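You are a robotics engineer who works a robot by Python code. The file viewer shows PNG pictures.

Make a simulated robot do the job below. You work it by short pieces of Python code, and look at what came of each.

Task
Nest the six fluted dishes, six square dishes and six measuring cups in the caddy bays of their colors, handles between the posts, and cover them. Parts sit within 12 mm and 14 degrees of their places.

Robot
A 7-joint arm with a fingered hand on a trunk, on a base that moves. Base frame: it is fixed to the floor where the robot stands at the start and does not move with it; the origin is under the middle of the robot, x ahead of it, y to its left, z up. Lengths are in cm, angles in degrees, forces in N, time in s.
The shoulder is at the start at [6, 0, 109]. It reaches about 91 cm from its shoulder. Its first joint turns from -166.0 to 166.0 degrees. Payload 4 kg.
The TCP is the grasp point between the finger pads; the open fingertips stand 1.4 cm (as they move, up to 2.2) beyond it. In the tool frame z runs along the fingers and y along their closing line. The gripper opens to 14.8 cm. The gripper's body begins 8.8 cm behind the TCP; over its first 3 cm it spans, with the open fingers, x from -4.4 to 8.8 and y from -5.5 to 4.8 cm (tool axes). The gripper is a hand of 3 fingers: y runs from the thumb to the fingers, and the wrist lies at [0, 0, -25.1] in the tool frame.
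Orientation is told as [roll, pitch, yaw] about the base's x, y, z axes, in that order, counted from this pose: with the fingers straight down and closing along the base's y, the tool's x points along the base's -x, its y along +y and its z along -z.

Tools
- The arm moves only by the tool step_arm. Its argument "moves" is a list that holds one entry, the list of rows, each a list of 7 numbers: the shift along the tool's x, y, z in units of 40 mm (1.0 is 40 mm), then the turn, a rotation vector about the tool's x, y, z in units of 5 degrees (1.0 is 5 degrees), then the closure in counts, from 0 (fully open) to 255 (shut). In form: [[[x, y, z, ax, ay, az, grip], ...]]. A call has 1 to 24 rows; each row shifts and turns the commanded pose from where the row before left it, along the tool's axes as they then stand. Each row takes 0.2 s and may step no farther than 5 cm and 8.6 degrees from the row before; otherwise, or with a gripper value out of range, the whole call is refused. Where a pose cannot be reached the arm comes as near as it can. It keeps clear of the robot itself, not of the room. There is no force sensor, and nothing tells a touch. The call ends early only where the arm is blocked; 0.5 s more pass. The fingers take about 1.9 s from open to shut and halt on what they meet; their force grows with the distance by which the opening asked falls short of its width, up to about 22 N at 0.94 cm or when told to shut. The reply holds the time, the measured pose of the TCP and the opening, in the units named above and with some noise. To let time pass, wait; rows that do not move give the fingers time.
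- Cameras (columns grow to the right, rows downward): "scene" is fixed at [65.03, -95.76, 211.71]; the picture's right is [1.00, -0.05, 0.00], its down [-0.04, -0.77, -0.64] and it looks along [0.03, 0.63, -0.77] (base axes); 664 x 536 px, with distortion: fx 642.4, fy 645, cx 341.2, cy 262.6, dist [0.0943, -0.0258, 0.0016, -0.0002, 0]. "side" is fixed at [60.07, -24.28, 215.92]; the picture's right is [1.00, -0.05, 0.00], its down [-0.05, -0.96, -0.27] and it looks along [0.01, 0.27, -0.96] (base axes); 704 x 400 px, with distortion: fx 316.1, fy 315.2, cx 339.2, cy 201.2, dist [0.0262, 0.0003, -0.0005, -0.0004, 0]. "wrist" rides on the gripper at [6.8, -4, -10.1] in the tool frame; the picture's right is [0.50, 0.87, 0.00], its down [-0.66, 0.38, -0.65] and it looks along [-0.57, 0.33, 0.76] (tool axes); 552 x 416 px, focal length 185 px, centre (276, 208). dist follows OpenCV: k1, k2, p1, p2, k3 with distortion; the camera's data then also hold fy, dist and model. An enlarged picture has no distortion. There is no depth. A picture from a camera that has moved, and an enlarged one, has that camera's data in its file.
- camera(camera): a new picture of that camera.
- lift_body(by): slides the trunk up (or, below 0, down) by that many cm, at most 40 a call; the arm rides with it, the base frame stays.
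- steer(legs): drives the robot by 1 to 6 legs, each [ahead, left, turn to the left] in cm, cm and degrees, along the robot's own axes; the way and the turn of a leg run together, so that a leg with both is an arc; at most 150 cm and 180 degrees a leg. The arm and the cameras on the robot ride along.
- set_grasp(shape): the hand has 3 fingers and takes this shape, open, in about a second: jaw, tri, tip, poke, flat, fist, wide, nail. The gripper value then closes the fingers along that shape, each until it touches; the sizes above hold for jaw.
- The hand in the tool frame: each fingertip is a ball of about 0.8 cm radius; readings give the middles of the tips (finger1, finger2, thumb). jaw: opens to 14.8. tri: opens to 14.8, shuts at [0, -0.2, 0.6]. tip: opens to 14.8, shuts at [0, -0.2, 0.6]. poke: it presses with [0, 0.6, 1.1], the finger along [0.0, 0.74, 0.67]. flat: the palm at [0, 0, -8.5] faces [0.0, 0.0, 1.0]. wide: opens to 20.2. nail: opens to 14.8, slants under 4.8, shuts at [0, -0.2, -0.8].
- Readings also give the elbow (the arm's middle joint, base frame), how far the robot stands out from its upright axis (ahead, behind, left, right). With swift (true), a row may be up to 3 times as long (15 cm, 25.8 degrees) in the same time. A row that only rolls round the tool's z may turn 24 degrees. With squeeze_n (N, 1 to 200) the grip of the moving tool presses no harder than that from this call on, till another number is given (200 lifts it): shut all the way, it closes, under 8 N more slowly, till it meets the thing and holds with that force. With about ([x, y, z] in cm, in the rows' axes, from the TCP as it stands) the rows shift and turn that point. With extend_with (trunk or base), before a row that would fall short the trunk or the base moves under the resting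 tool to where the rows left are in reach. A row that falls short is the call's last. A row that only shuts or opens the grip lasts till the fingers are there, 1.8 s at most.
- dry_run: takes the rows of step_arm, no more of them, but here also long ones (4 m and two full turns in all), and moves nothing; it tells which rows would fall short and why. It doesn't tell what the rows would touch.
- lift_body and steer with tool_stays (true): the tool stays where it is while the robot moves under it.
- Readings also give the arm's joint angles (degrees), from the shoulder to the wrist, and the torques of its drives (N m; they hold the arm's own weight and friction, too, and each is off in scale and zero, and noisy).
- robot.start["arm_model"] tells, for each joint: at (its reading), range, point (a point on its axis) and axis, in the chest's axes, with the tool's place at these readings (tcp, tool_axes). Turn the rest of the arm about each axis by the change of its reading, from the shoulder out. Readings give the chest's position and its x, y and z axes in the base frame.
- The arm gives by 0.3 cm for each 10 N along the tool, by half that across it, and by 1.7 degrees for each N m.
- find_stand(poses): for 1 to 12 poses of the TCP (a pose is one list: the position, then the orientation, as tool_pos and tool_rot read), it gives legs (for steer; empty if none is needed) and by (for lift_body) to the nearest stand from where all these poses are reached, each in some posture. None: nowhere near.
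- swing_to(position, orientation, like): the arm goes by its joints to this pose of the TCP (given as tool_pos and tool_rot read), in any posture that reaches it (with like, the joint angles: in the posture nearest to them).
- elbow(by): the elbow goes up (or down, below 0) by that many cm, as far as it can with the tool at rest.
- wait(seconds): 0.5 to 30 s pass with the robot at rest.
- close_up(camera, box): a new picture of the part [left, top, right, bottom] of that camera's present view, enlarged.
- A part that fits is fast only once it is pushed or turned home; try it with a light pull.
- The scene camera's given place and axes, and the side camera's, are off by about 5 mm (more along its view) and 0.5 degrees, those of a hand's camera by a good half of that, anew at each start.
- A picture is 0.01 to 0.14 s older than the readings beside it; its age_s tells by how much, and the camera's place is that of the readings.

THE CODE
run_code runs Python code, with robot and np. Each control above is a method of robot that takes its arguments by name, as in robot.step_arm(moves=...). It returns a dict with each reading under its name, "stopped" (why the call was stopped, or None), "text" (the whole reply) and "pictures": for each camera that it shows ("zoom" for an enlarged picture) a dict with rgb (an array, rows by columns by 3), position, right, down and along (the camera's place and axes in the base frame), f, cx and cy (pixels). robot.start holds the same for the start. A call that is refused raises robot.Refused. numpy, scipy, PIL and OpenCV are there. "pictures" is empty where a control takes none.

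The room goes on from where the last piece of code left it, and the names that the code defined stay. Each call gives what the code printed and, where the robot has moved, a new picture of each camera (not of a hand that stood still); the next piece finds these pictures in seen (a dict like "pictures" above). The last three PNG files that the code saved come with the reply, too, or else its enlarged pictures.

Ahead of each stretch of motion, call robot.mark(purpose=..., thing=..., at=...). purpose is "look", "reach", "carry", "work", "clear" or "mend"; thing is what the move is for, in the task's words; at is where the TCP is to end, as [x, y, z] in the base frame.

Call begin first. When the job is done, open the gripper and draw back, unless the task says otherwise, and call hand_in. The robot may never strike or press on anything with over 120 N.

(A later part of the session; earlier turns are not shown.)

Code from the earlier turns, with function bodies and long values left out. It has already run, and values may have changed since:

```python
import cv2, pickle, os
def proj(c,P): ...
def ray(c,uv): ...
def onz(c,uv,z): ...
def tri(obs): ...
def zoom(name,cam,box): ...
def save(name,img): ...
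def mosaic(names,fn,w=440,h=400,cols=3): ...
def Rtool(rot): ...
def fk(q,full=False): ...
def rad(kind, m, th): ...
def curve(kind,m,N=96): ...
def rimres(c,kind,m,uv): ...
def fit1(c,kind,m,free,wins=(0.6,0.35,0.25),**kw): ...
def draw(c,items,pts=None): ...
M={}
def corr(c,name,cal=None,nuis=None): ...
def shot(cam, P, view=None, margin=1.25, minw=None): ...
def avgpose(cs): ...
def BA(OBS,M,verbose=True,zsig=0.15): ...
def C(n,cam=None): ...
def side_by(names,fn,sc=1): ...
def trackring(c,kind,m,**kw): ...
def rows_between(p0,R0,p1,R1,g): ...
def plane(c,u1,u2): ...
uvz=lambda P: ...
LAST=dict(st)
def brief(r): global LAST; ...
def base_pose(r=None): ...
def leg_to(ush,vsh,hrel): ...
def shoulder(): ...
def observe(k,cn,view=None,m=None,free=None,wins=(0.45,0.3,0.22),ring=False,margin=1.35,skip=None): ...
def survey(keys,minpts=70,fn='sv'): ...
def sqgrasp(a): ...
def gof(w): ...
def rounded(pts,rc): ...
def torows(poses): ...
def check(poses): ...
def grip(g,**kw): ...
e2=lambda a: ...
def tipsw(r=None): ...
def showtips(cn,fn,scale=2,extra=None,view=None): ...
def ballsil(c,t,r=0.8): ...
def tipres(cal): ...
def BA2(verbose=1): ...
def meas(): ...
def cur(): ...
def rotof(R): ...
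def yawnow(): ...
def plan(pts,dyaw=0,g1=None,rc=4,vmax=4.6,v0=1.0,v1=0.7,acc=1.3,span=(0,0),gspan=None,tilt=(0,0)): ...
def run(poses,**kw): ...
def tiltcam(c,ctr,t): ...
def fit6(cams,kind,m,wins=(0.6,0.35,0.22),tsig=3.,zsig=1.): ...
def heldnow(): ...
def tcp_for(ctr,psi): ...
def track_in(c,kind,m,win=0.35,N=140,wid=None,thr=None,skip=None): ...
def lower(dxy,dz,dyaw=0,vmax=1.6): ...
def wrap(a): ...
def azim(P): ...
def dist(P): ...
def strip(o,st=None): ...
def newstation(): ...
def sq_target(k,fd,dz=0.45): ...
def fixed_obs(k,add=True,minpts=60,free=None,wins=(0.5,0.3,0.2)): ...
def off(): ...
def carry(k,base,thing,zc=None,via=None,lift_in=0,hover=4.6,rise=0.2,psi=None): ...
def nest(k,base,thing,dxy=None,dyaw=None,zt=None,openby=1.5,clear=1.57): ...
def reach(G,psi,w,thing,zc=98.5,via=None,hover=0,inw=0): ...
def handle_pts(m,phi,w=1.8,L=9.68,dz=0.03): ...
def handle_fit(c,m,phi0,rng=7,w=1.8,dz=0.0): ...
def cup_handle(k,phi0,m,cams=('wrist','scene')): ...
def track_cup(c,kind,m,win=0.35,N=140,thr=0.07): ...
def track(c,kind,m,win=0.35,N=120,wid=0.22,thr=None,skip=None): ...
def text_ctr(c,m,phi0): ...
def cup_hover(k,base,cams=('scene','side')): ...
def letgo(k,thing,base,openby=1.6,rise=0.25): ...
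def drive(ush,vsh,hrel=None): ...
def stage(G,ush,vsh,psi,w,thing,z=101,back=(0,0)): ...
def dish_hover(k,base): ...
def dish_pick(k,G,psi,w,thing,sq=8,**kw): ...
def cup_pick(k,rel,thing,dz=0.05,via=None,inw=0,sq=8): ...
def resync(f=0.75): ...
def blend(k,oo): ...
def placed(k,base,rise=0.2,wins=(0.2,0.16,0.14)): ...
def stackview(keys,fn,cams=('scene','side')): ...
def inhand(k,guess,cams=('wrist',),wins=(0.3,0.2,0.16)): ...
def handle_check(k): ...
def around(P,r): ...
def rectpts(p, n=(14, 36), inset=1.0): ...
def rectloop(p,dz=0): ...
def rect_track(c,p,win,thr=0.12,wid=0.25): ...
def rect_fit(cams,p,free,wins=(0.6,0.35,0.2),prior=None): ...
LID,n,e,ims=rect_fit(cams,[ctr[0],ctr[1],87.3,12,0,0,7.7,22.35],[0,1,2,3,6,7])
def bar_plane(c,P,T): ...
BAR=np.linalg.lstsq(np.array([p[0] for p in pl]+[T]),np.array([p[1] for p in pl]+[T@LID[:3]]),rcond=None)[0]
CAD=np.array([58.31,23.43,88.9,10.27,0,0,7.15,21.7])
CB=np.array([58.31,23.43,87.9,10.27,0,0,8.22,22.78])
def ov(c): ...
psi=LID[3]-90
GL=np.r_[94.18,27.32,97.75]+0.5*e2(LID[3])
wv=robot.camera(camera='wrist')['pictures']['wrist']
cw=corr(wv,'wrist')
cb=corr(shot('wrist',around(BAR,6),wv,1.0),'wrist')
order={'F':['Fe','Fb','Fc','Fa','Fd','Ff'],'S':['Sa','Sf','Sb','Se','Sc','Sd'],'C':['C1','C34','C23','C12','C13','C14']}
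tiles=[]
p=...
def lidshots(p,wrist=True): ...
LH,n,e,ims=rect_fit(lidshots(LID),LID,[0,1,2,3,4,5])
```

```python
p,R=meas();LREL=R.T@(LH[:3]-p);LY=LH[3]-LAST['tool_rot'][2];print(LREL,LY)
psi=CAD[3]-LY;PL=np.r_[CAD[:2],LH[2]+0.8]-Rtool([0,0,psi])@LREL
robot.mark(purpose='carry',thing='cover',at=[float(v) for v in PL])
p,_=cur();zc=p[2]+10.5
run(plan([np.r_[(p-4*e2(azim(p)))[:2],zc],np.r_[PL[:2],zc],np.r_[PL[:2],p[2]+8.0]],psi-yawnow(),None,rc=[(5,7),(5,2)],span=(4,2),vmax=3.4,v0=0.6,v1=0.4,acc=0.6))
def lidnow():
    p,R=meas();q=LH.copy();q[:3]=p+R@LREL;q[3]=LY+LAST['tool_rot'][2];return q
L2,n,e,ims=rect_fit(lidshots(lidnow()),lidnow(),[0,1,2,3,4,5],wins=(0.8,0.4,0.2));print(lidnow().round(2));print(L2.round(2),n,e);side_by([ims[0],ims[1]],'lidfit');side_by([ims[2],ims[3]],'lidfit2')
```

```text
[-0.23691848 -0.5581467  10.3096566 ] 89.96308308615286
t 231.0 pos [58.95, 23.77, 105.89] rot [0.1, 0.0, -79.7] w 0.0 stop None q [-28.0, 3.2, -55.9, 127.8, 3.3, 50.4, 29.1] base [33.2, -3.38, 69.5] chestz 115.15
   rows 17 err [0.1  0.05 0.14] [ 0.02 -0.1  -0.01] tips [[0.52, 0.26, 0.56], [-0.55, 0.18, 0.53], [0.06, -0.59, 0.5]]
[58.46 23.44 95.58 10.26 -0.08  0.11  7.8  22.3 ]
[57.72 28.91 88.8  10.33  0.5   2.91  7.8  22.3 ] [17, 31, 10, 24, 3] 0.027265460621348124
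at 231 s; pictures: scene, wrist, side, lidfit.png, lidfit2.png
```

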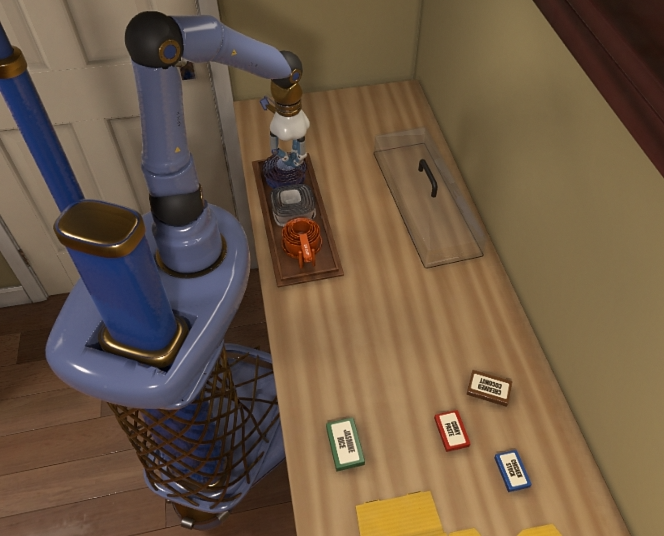

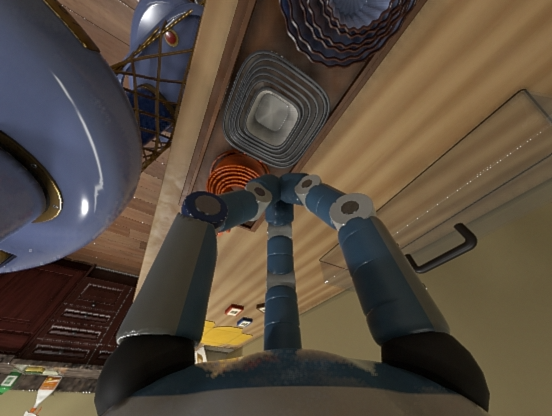

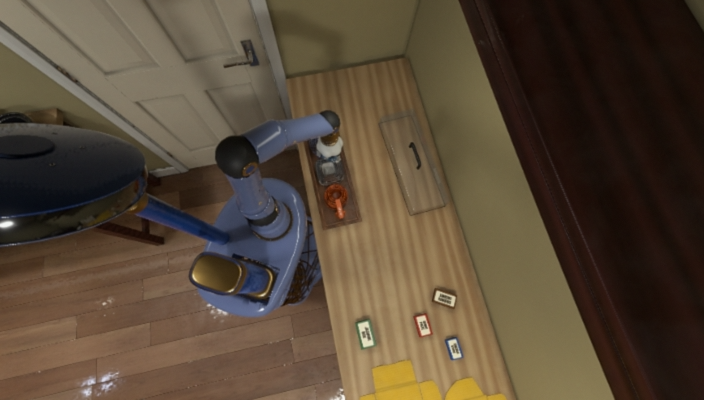

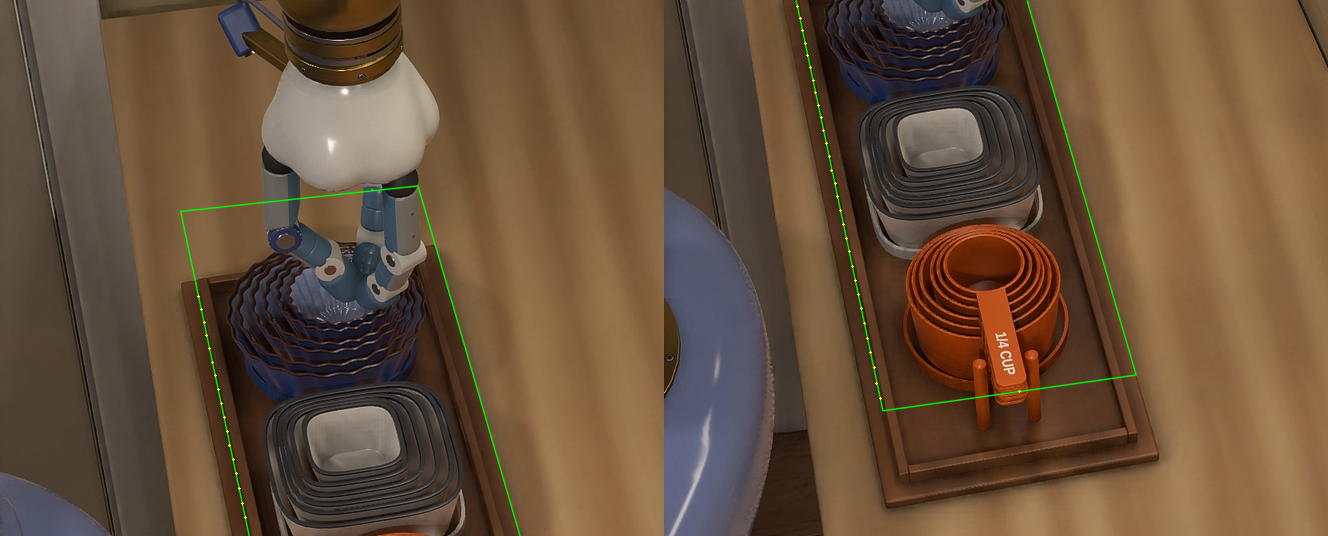

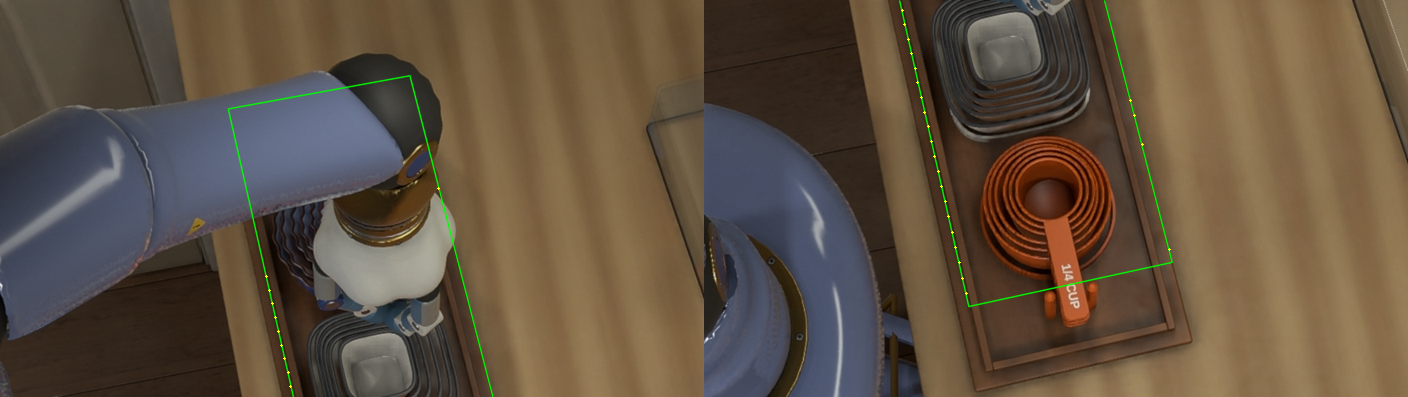

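```python
q=LID.copy();q[0]-=0.6
L0,n,e,ims=rect_fit(lidshots(q,wrist=False),q,[0,1,2,3],wins=(0.9,0.5,0.25));print(L0.round(2),n,e);side_by([ims[0],ims[1]],'lidfit')
assert e<0.05 and sum(n)>150
GL=np.r_[L0[:2]+[-0.03,0],96.35]+0.5*e2(L0[3])-np.r_[0,0.12,0];print(GL,dist(GL))
robot.mark(purpose='mend',thing='cover',at=[float(v) for v in GL])
run(plan([GL+[0,0,7.2]-0.3*e2(azim(GL)),GL],L0[3]-90-yawnow(),gof(6.0),rc=[(8,3.5)],span=(0,8),v1=0.4,acc=0.9))
grip(255,squeeze_n=200)
LH,n,e,ims=rect_fit(lidshots(L0),L0,[0,1,2,3,4,5]);print(LH.round(2),n,e)
side_by([shot('scene',around(GL+[0,0,1],5),None,1.0)['rgb'],robot.close_up(camera='wrist',box=[180,110,380,260])['pictures']['zoom']['rgb']],'grip')
```

```text
[93.55 27.12 87.41 12.42  0.    0.    7.8  22.3 ] [62, 68, 53, 57] 0.015017485495990454
[94.01066979 27.11135962 96.35      ] 63.67738150341333
t 234.0 pos [93.99, 27.29, 96.44] rot [-0.2, 0.0, -77.7] w 6.11 stop None q [33.4, 67.3, -37.7, 42.7, 35.2, 78.0, -1.5] base [33.2, -3.38, 69.5] chestz 115.07
   rows 13 err [-0.02  0.18  0.09] [-0.04  0.2  -0.12] tips [[3.36, 1.92, 0.56], [-3.36, 1.92, 0.54], [-0.03, -3.84, 0.53]]
t 237.3 pos [94.01, 27.32, 96.48] rot [-0.3, 0.0, -77.8] w 0.34 stop None q [33.4, 67.4, -37.7, 42.8, 35.2, 77.9, -1.5] base [33.2, -3.38, 69.5] chestz 115.07
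   tips [[0.52, 0.04, 0.67], [-0.63, 0.24, 0.43], [0.05, -1.08, 0.55]]
[93.54 27.09 87.46 12.38 -0.05 -0.07  7.8  22.3 ] [49, 67, 20, 55, 36] 0.026311161486480415
at 237 s; pictures: scene, wrist, side, lidfit.png, grip.png
```

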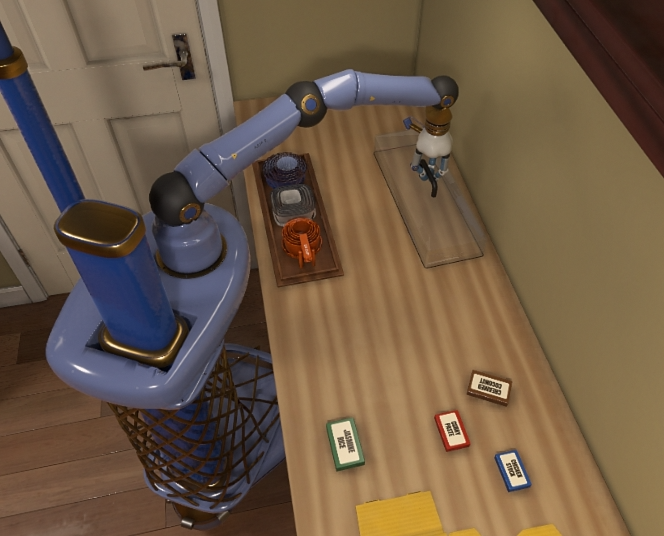

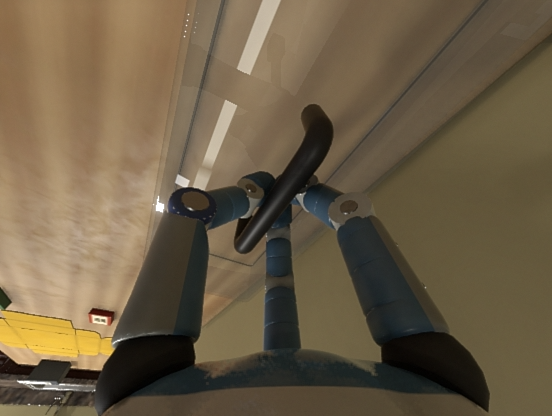

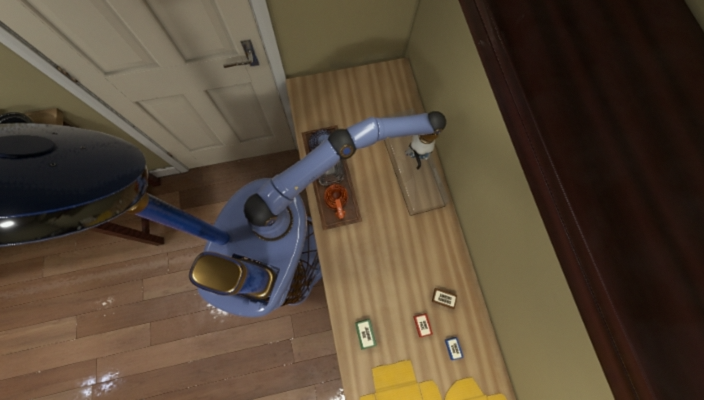

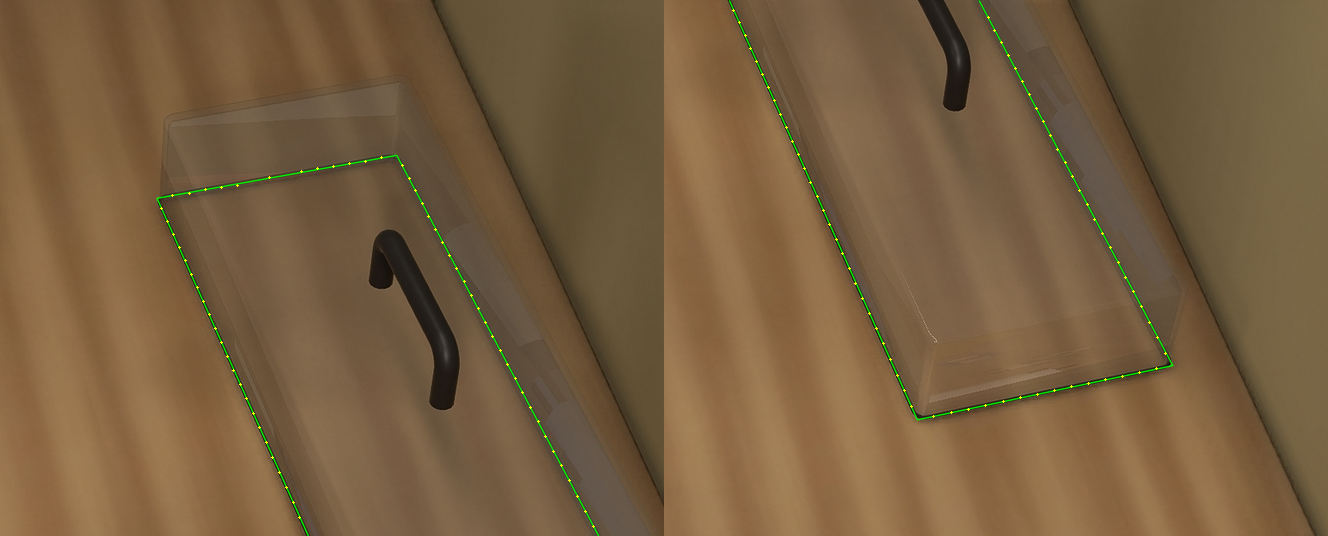

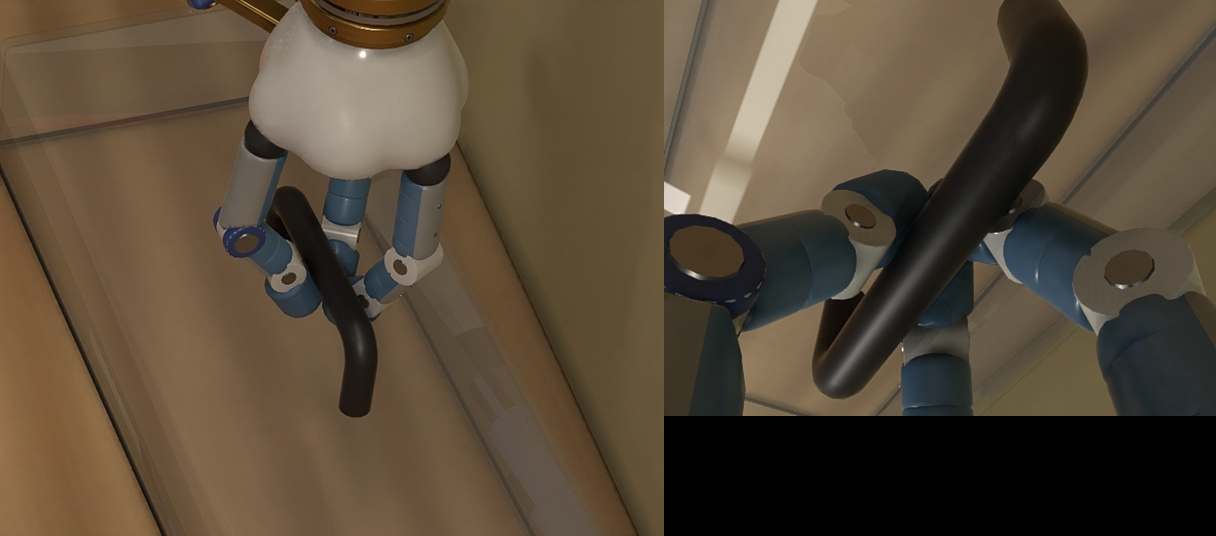

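```python
p,R=meas();LREL=R.T@(LH[:3]-p);LY=LH[3]-LAST['tool_rot'][2]
psi=CAD[3]-LY;PL=np.r_[CAD[:2],LH[2]+0.8]-Rtool([0,0,psi])@LREL
robot.mark(purpose='carry',thing='cover',at=[float(v) for v in PL])
p,_=cur();run(plan([p+[0,0,3.2]],0,None,vmax=0.9,v0=0.5,v1=0.5,acc=0.4))
L2,n,e,ims=rect_fit(lidshots(lidnow()),lidnow(),[0,1,2,3,4,5],wins=(1.2,0.6,0.3,0.2));print(lidnow().round(2));print(L2.round(2),n,e);side_by([ims[0],ims[1]],'lidfit')
```

```text
t 239.6 pos [93.99, 27.17, 99.58] rot [-0.1, -0.1, -77.6] w 0.34 stop None q [34.0, 65.4, -37.9, 40.4, 34.3, 81.6, -0.7] base [33.2, -3.38, 69.5] chestz 115.07
   rows 5 err [-0.02  0.06  0.03] [-0.12  0.08 -0.02] tips [[0.45, -0.02, 0.52], [-0.6, 0.09, 0.47], [0.05, -0.97, 0.39]]
[93.56 26.93 90.56 12.58 -0.05 -0.07  7.8  22.3 ]
[93.5  26.98 90.76 13.26 -0.21  0.54  7.8  22.3 ] [56, 67, 16, 55, 35] 0.024254200934166033
at 240 s; pictures: scene, wrist, side, lidfit.png
```

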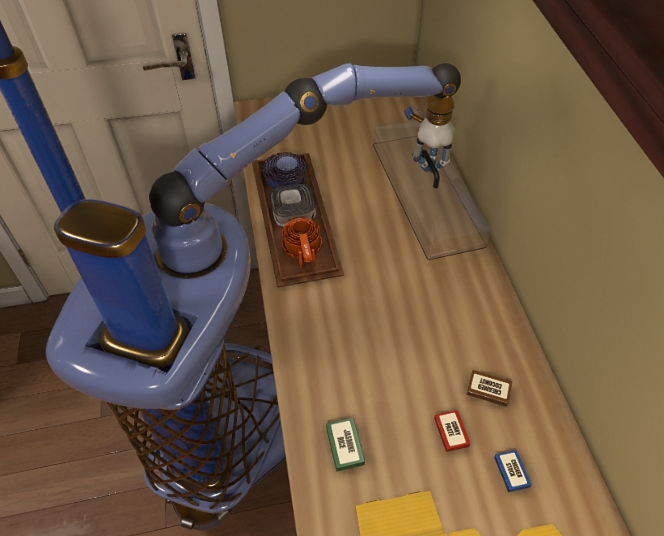

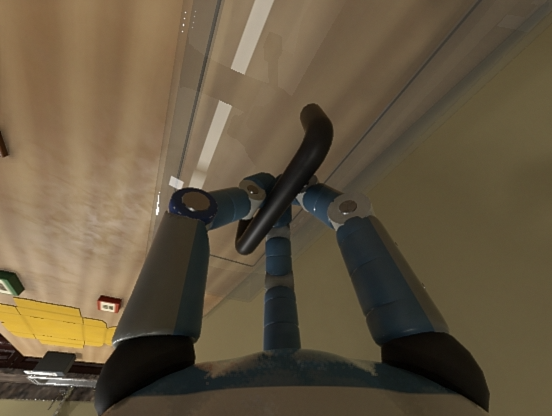

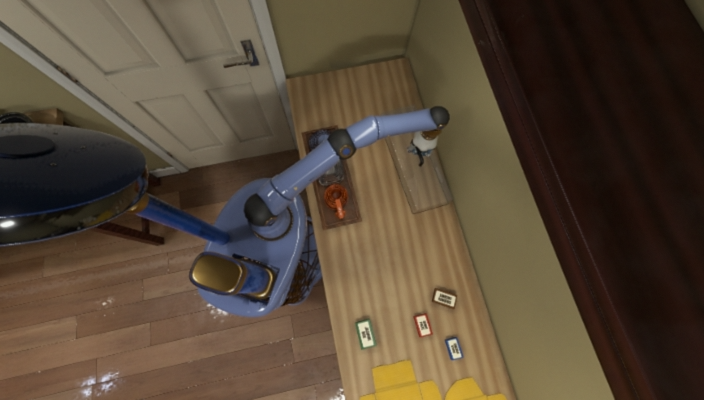

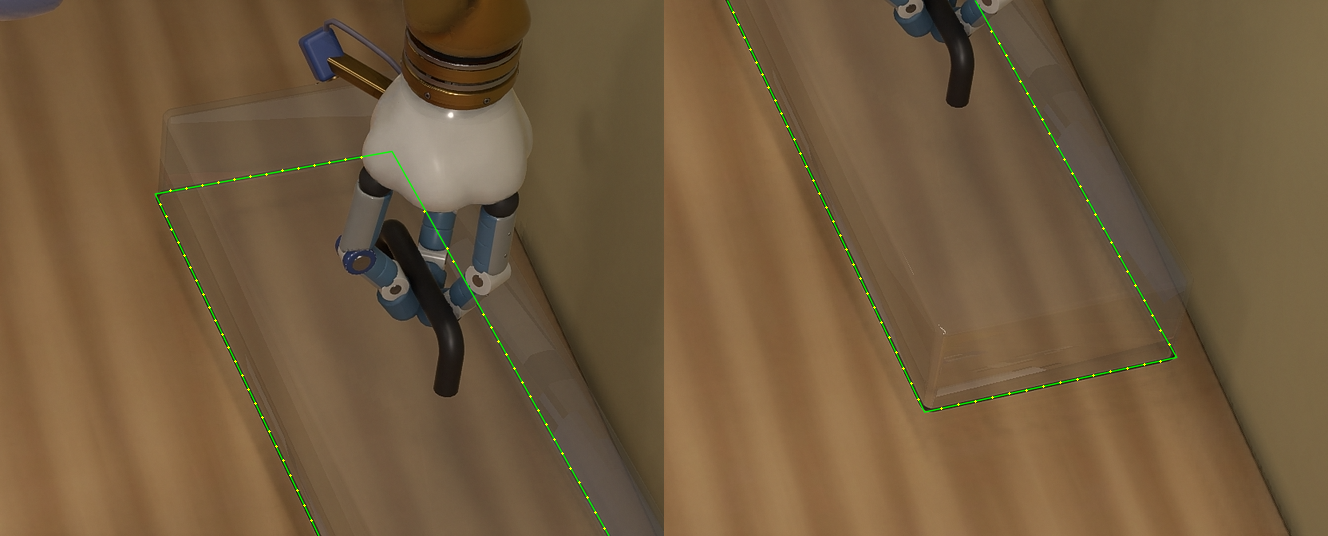

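```python
LH=L2.copy();p,R=meas();LREL=R.T@(LH[:3]-p);LY=LH[3]-LAST['tool_rot'][2]
psi=CAD[3]-LY;PL=np.r_[CAD[:2],88.25]-Rtool([0,0,psi])@LREL;print(PL)
p,_=cur();zc=PL[2]+10
run(plan([np.r_[(p-6*e2(azim(p)))[:2],zc],np.r_[PL[:2],zc],PL+[0,0,7.6]],psi-yawnow(),None,rc=[(5,7),(5,2)],span=(2,2),vmax=2.7,v0=0.4,v1=0.3,acc=0.35))
L2,n,e,ims=rect_fit(lidshots(lidnow()),lidnow(),[0,1,2,3,4,5],wins=(0.6,0.35,0.2));print(lidnow().round(2));print(L2.round(2),n,e);side_by([ims[0],ims[1]],'lidfit');side_by([ims[2],ims[3]],'lidfit2')
```

```text
[58.82258184 23.5398873  97.06646349]
t 244.3 pos [58.78, 23.62, 104.88] rot [-0.3, -0.1, -80.3] w 0.34 stop None q [-27.5, 4.6, -56.2, 128.8, 5.2, 49.2, 27.7] base [33.2, -3.38, 69.5] chestz 115.06
   rows 21 err [-0.04  0.08  0.21] [-0.15  0.28  0.29] tips [[0.45, -0.02, 0.52], [-0.6, 0.09, 0.47], [0.05, -0.97, 0.39]]
[58.26 23.44 96.07 10.56 -0.21  0.54  7.8  22.3 ]
[58.17 23.32 96.18 10.55 -0.22  0.65  7.8  22.3 ] [55, 68, 21, 54, 38] 0.042565130427058444
at 244 s; pictures: scene, wrist, side, lidfit.png, lidfit2.png
```

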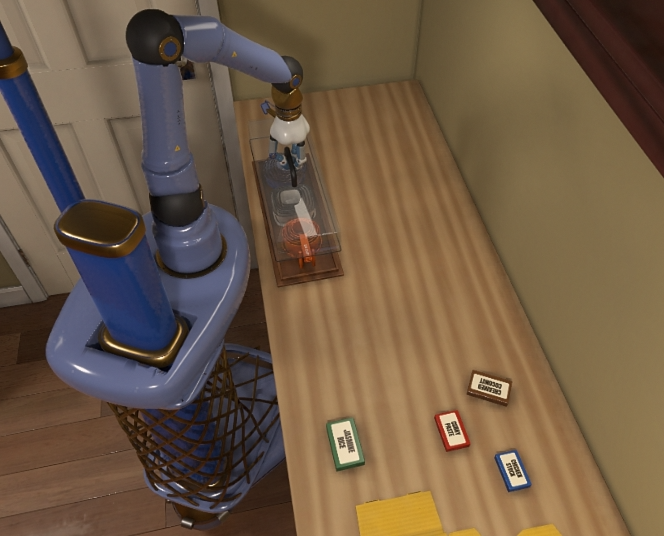

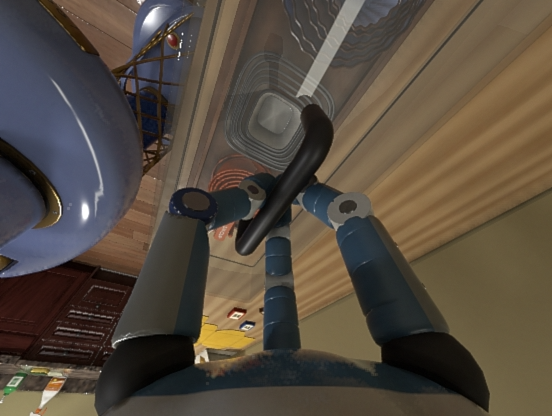

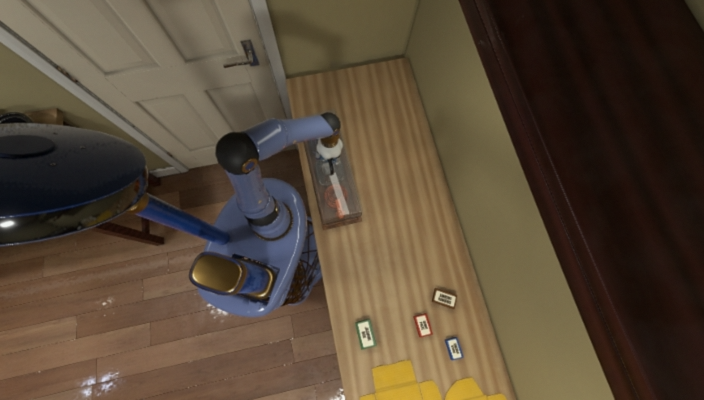

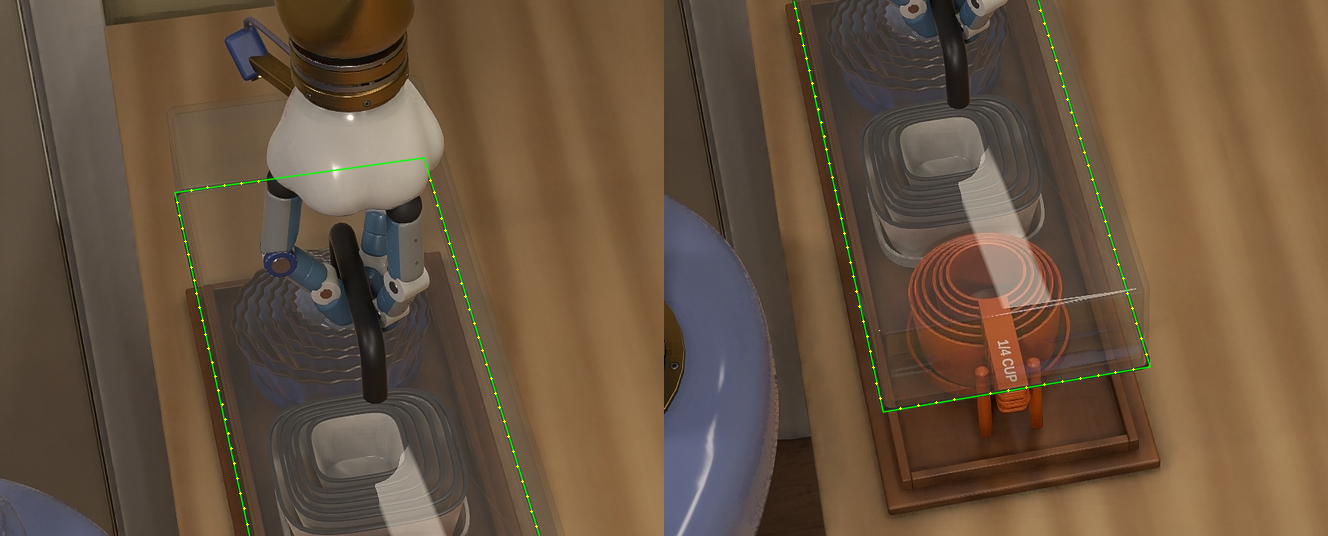

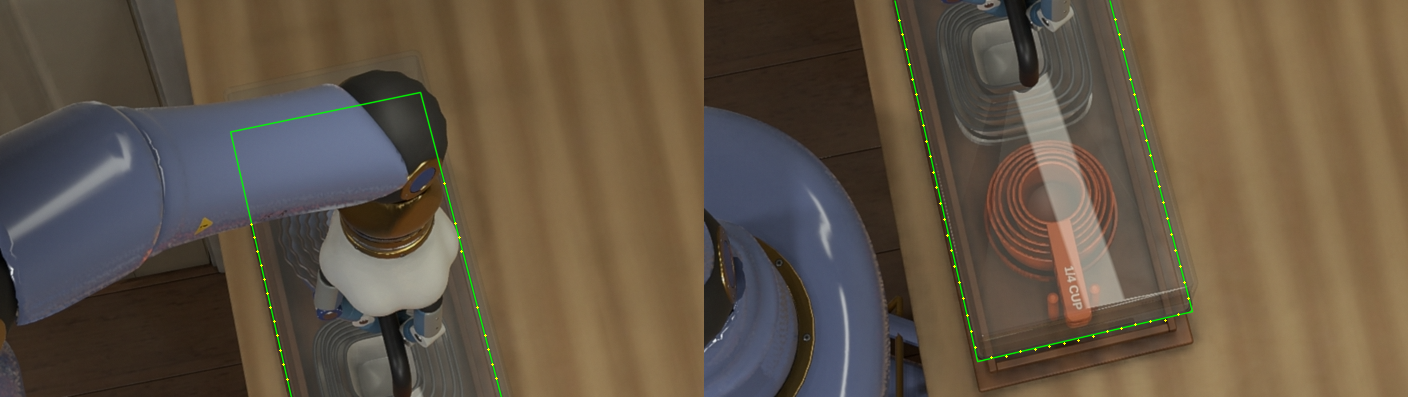

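```python
LH=L2.copy();p,R=meas();LREL=R.T@(LH[:3]-p);LY=LH[3]-LAST['tool_rot'][2]
lower(CAD[:2]-L2[:2],89.85-L2[2],CAD[3]-L2[3],vmax=1.4)
L2,n,e,ims=rect_fit(lidshots(lidnow()),lidnow(),[0,1,2,3,4,5],wins=(0.3,0.22,0.17));print(lidnow().round(2));print(L2.round(2),n,e);side_by([ims[0],ims[1]],'lidfit')
L3,n,e,_=rect_fit(lidshots(lidnow(),wrist=False),L2,[0,1,3],wins=(0.2,0.17));print(L3.round(2),n,e,CAD[:4])
```

```text
t 245.9 pos [58.89, 23.7, 98.36] rot [-0.4, -0.1, -80.7] w 0.34 stop None q [-18.7, 16.1, -50.0, 133.1, 20.2, 38.5, 13.9] base [33.2, -3.38, 69.5] chestz 115.06
   rows 6 err [-0.1   0.09  0.02] [-0.16  0.38  0.17] tips [[0.45, -0.02, 0.52], [-0.6, 0.09, 0.47], [0.05, -0.97, 0.39]]
[58.26 23.4  89.66 10.15 -0.22  0.65  7.8  22.3 ]
[58.29 23.39 89.71 10.12  0.05  1.05  7.8  22.3 ] [29, 40, 14, 36, 27] 0.029350234449519473
[58.28 23.38 89.71 10.12  0.05  1.05  7.8  22.3 ] [29, 41, 14, 36] 0.022053244453783732 [58.34 23.39 88.9  10.27]
at 246 s; pictures: scene, wrist, side, lidfit.png
```

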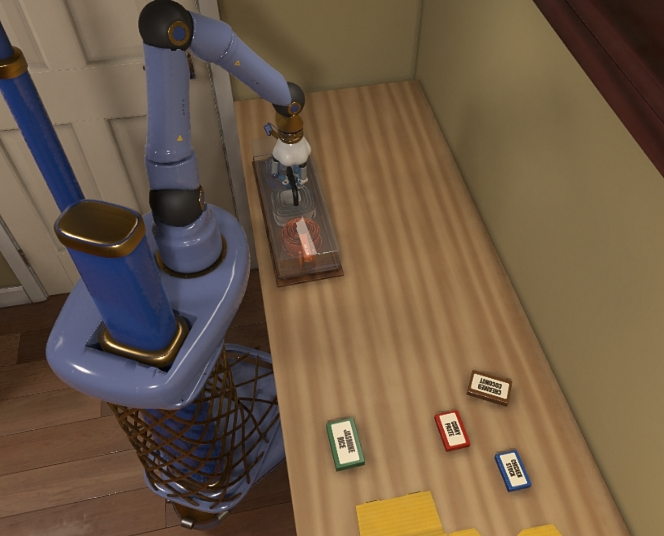

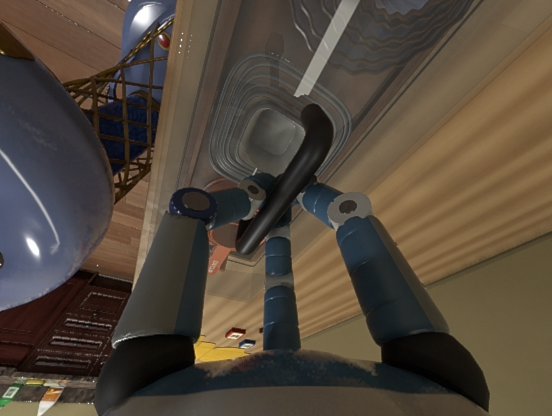

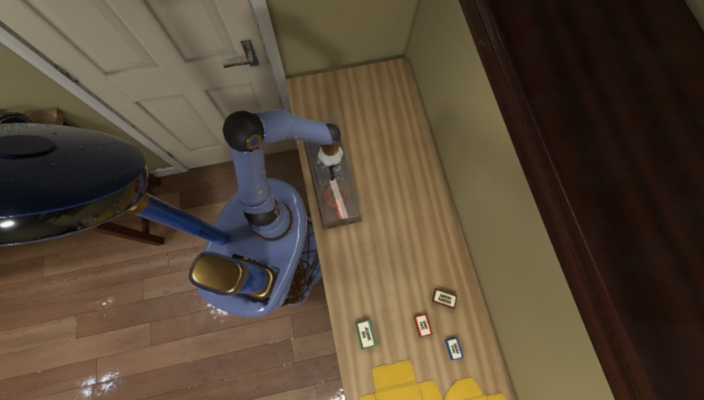

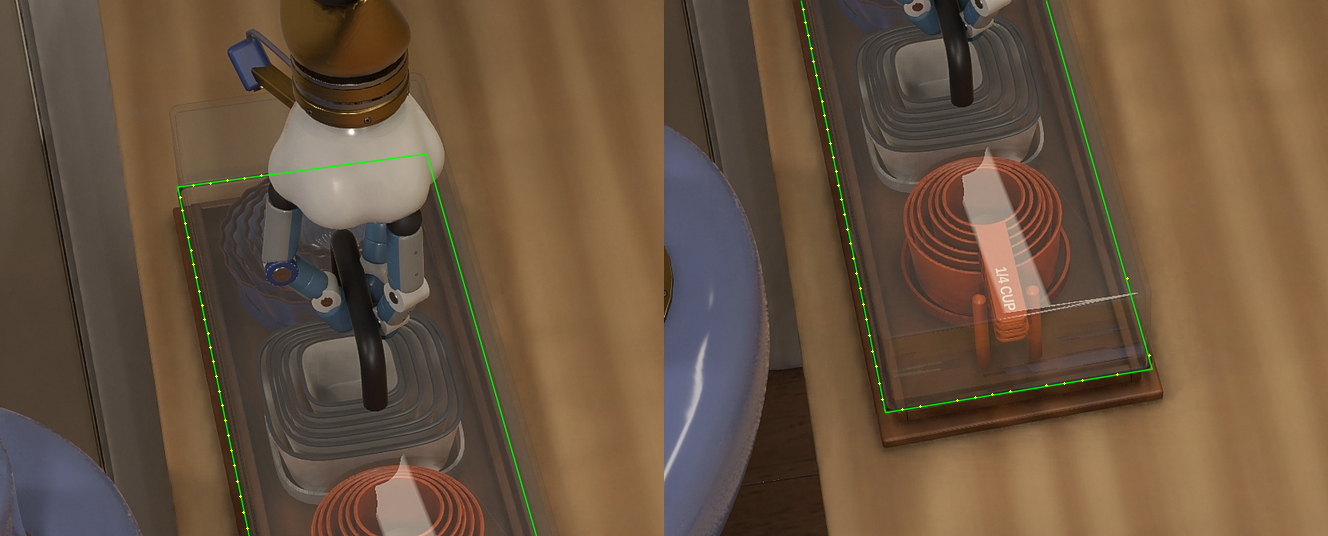

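```python
p,_=cur();run(plan([p+[0.04,0,-1.65]],0.1,None,vmax=0.7,v0=0.5,v1=0.25,acc=0.3))
q=np.array([58.33,23.39,88.22,10.25,0,0,7.8,22.3])
L4,n,e,ims=rect_fit(lidshots(q),q,[0,1,2,3,4,5],wins=(0.3,0.22,0.17));print(L4.round(2),n,e);side_by([ims[0],ims[1]],'lidfit')
side_by([shot('scene',around([62,2,89],6),None,1.0)['rgb'],shot('scene',around([54,44,89],6),None,1.0)['rgb']],'seat')
```

```text
t 247.0 pos [58.86, 23.74, 96.85] rot [-0.4, 0.0, -80.7] w 0.38 stop None q [-16.0, 18.6, -47.4, 133.6, 23.7, 36.3, 10.8] base [33.2, -3.38, 69.5] chestz 115.07
   rows 3 err [-0.17  0.13  0.16] [-0.06  0.39  0.07] tips [[0.45, -0.02, 0.52], [-0.6, 0.09, 0.47], [0.05, -0.97, 0.39]]
[58.44 23.53 88.01  9.9  -0.66 -0.49  7.8  22.3 ] [23, 43, 15, 36, 24] 0.03165117779449828
at 247 s; pictures: scene, wrist, side, lidfit.png, seat.png
```

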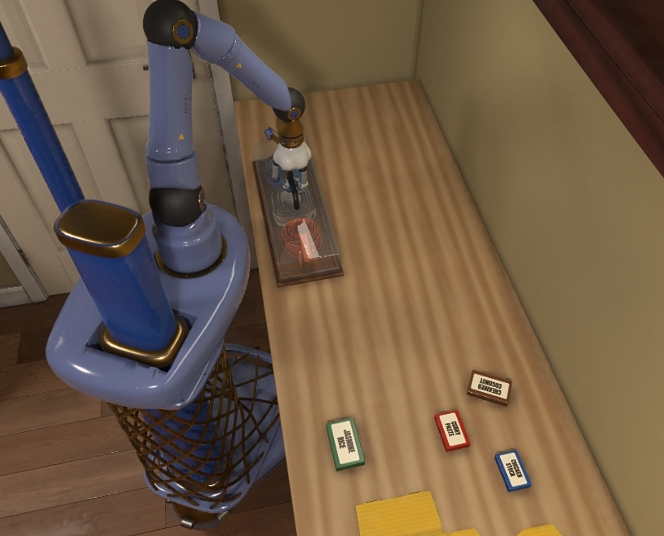

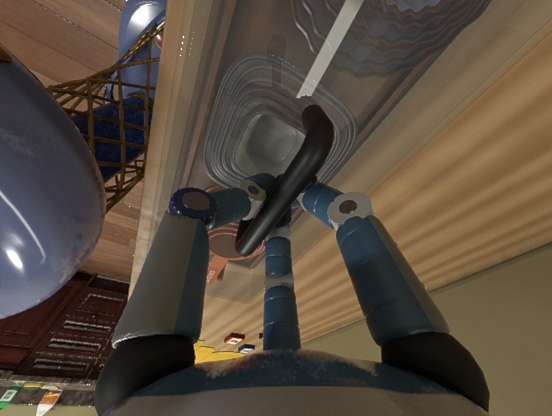

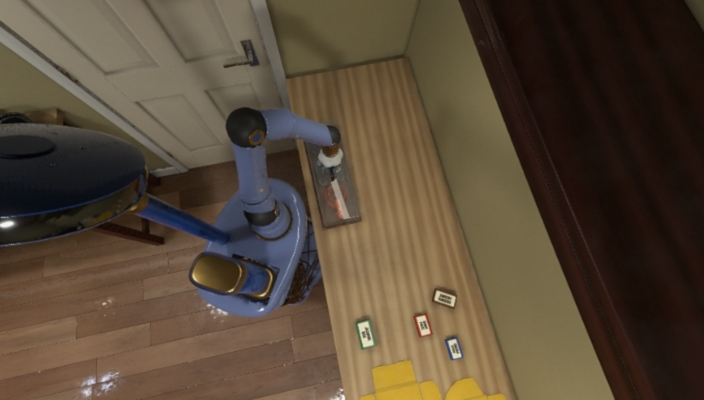

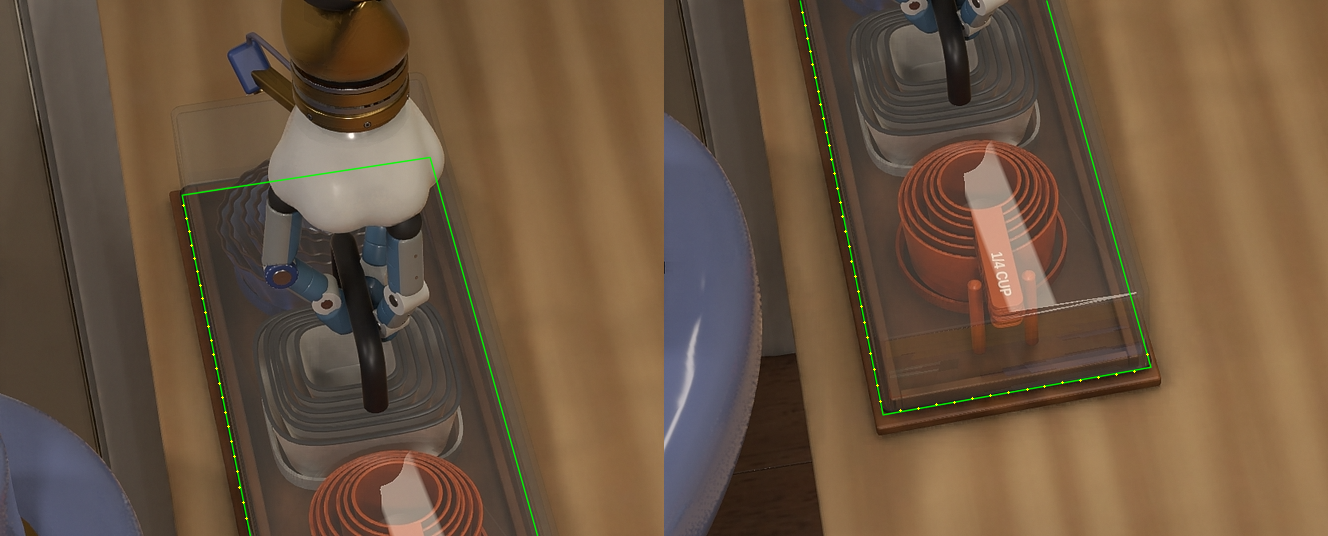

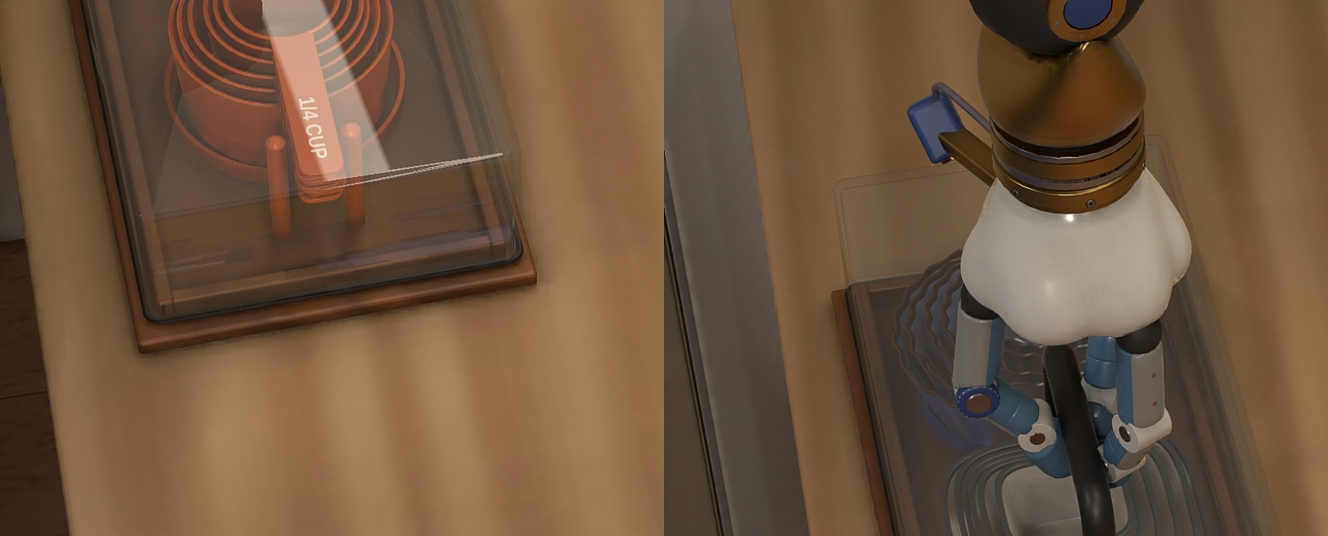

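```python
END=np.array([60.,-4.,116.])
robot.mark(purpose='clear',thing='cover',at=[float(v) for v in END])
grip(gof(6.5))
p,_=cur();run(plan([p+[0,0,11],END],0,0,rc=[(5,7)],span=(6,0),v0=0.8))
q=np.array([58.33,23.39,88.22,10.25,0,0,7.8,22.3])
L4,n,e,ims=rect_fit(lidshots(q,wrist=False),q,[0,1,2,3],wins=(0.3,0.22,0.17));print(L4.round(2),n,e)
# the handle's feet give the lid's height and level
a=corr(shot('scene',around([58.3,23.4,96],7),None,1.0),'scene');b=corr(shot('side',around([58.3,23.4,96],7),None,1.0),'side')
def hl(c):
    T=e2(L4[3]+90);o=np.r_[L4[:2]+[-0.05,0],0];return draw(c,[np.array([o+5*T+[0,0,94.7],o+5*T+[0,0,98.45],o-5*T+[0,0,98.45],o-5*T+[0,0,94.7]])])
side_by([hl(a),hl(b)],'hdl')
side_by([robot.close_up(camera='scene',box=[215,125,385,300])['pictures']['zoom']['rgb'],robot.close_up(camera='side',box=[270,115,410,240])['pictures']['zoom']['rgb']],'final')
```

```text
t 248.7 pos [59.01, 23.81, 96.81] rot [-0.4, -0.1, -80.7] w 6.45 stop None q [-15.8, 18.8, -47.2, 133.7, 23.9, 36.1, 10.6] base [33.2, -3.38, 69.5] chestz 115.06
   tips [[3.51, 1.93, 0.6], [-3.52, 1.99, 0.63], [0.04, -4.11, 0.62]]
t 252.0 pos [60.21, -3.86, 116.29] rot [-0.4, -0.1, -80.7] w 14.76 stop None q [3.4, -38.0, -51.7, 125.7, -29.2, 81.8, 16.5] base [33.2, -3.38, 69.5] chestz 115.1
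   rows 11 err [0.21 0.14 0.29] [-0.16  0.38  0.07] tips [[7.08, 4.09, 0.54], [-7.16, 4.14, 0.55], [-0.01, -8.23, 0.54]]
[58.43 23.53 88.25  9.87  0.    0.    7.8  22.3 ] [23, 38, 18, 16] 0.03788970509806467
at 252 s; pictures: scene, wrist, side, hdl.png, final.png
```

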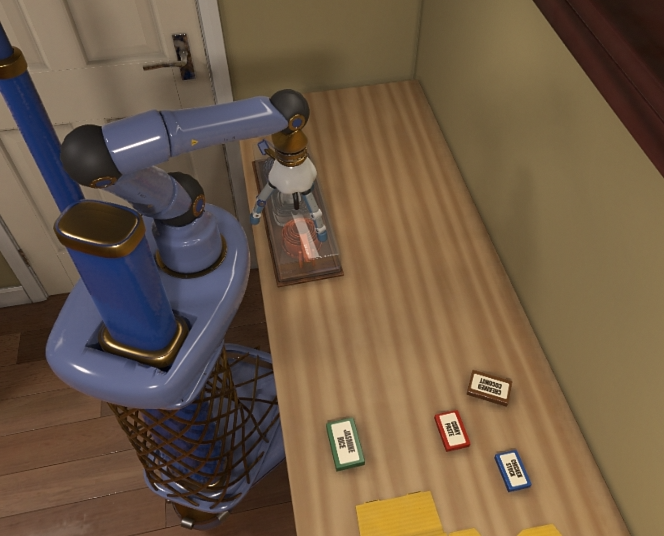

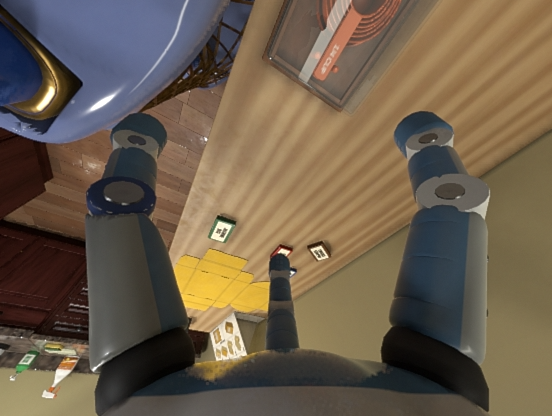

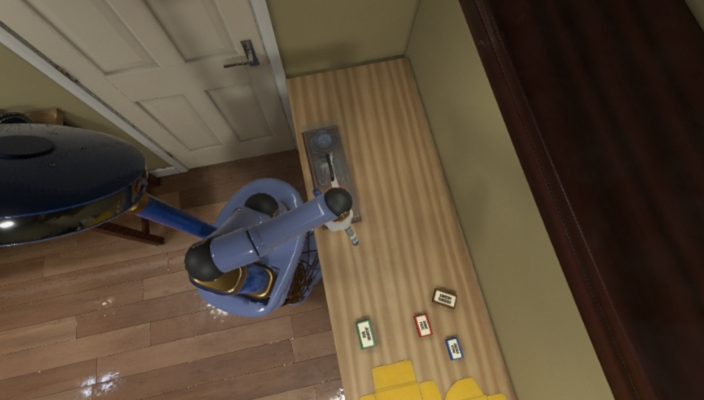

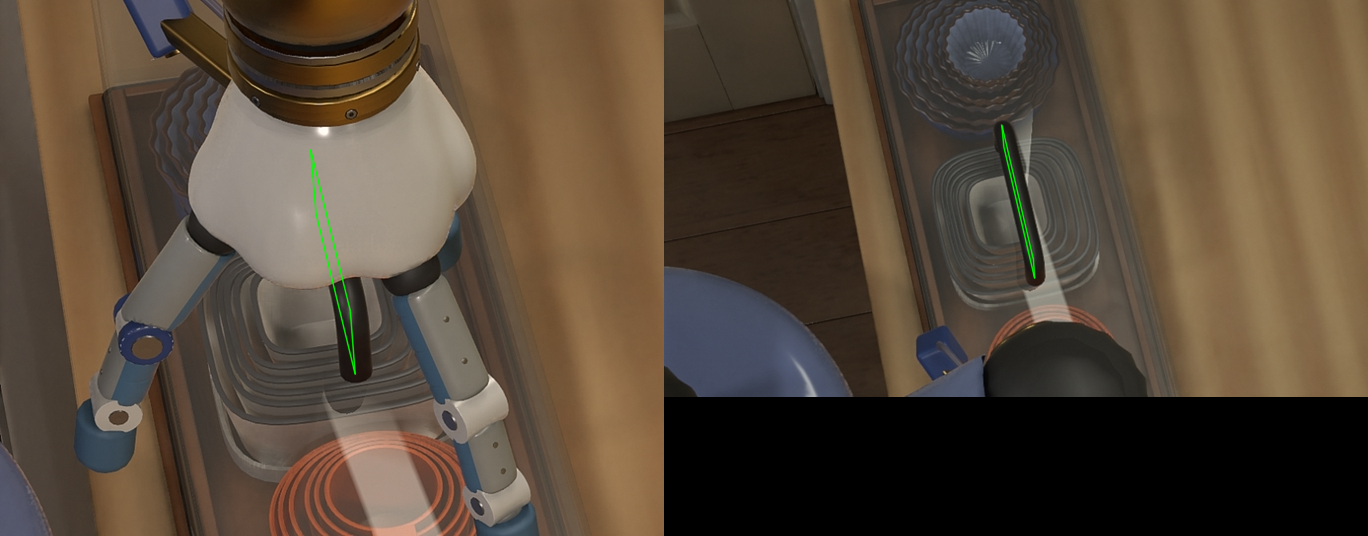

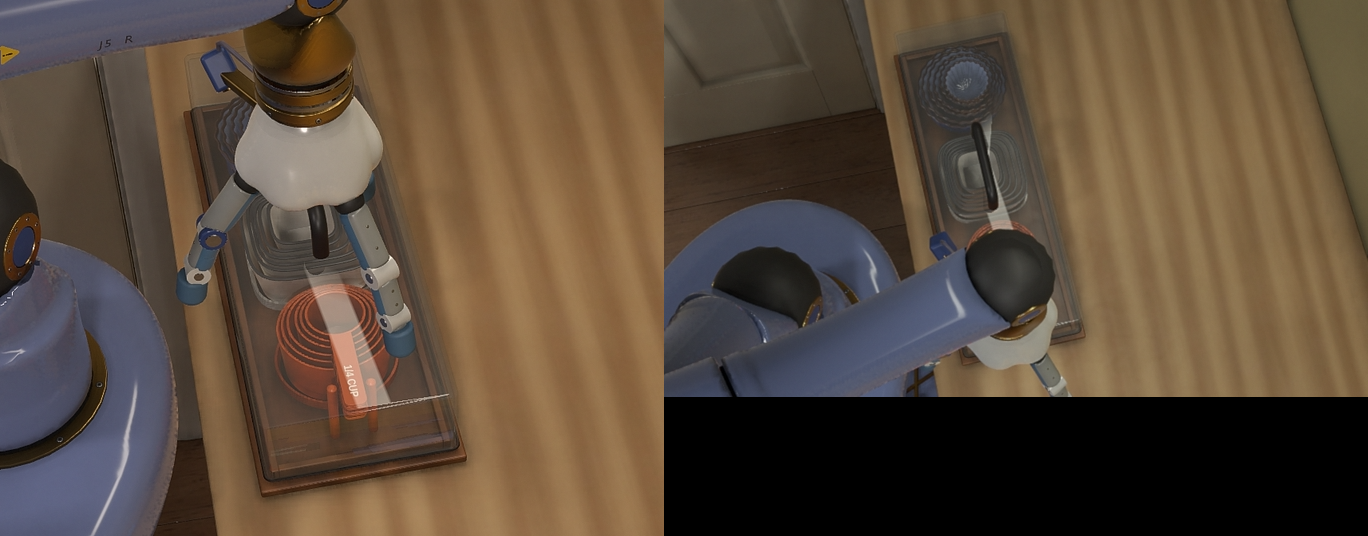

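```python
wv=robot.camera(camera='wrist')['pictures']['wrist']
c1=corr(shot('wrist',around([62,3,89],9),wv,1.0),'wrist');c2=corr(shot('side',around([54.5,44,89],8),None,1.0),'side');c3=corr(shot('scene',around([47,43,89],4),None,1.0),'scene')
def enh(c): return np.clip(255*(c['rgb']/255.)**0.7*1.1,0,255).astype(np.uint8)
side_by([enh(c1),enh(c2)],'ends');
L5,n,e,ims=rect_fit(lidshots(L4,wrist=False)+[c1,c2,c3],L4,[0,1,2,3,4,5],wins=(0.25,0.2,0.17));print(L5.round(2),n,e);print(rectloop(L5).round(2))
side_by([ims[-3],ims[-2]],'ends2')
```

```text
[58.43 23.59 88.02  9.89 -0.42 -0.1   7.8  22.3 ] [24, 38, 18, 15, 14, 12, 15] 0.03935070282841907
[[62.29 46.9  87.87]
 [69.94  2.96 88.2 ]
 [54.58  0.28 88.17]
 [46.92 44.22 87.84]]
at 252 s; pictures: ends.png, ends2.png
```

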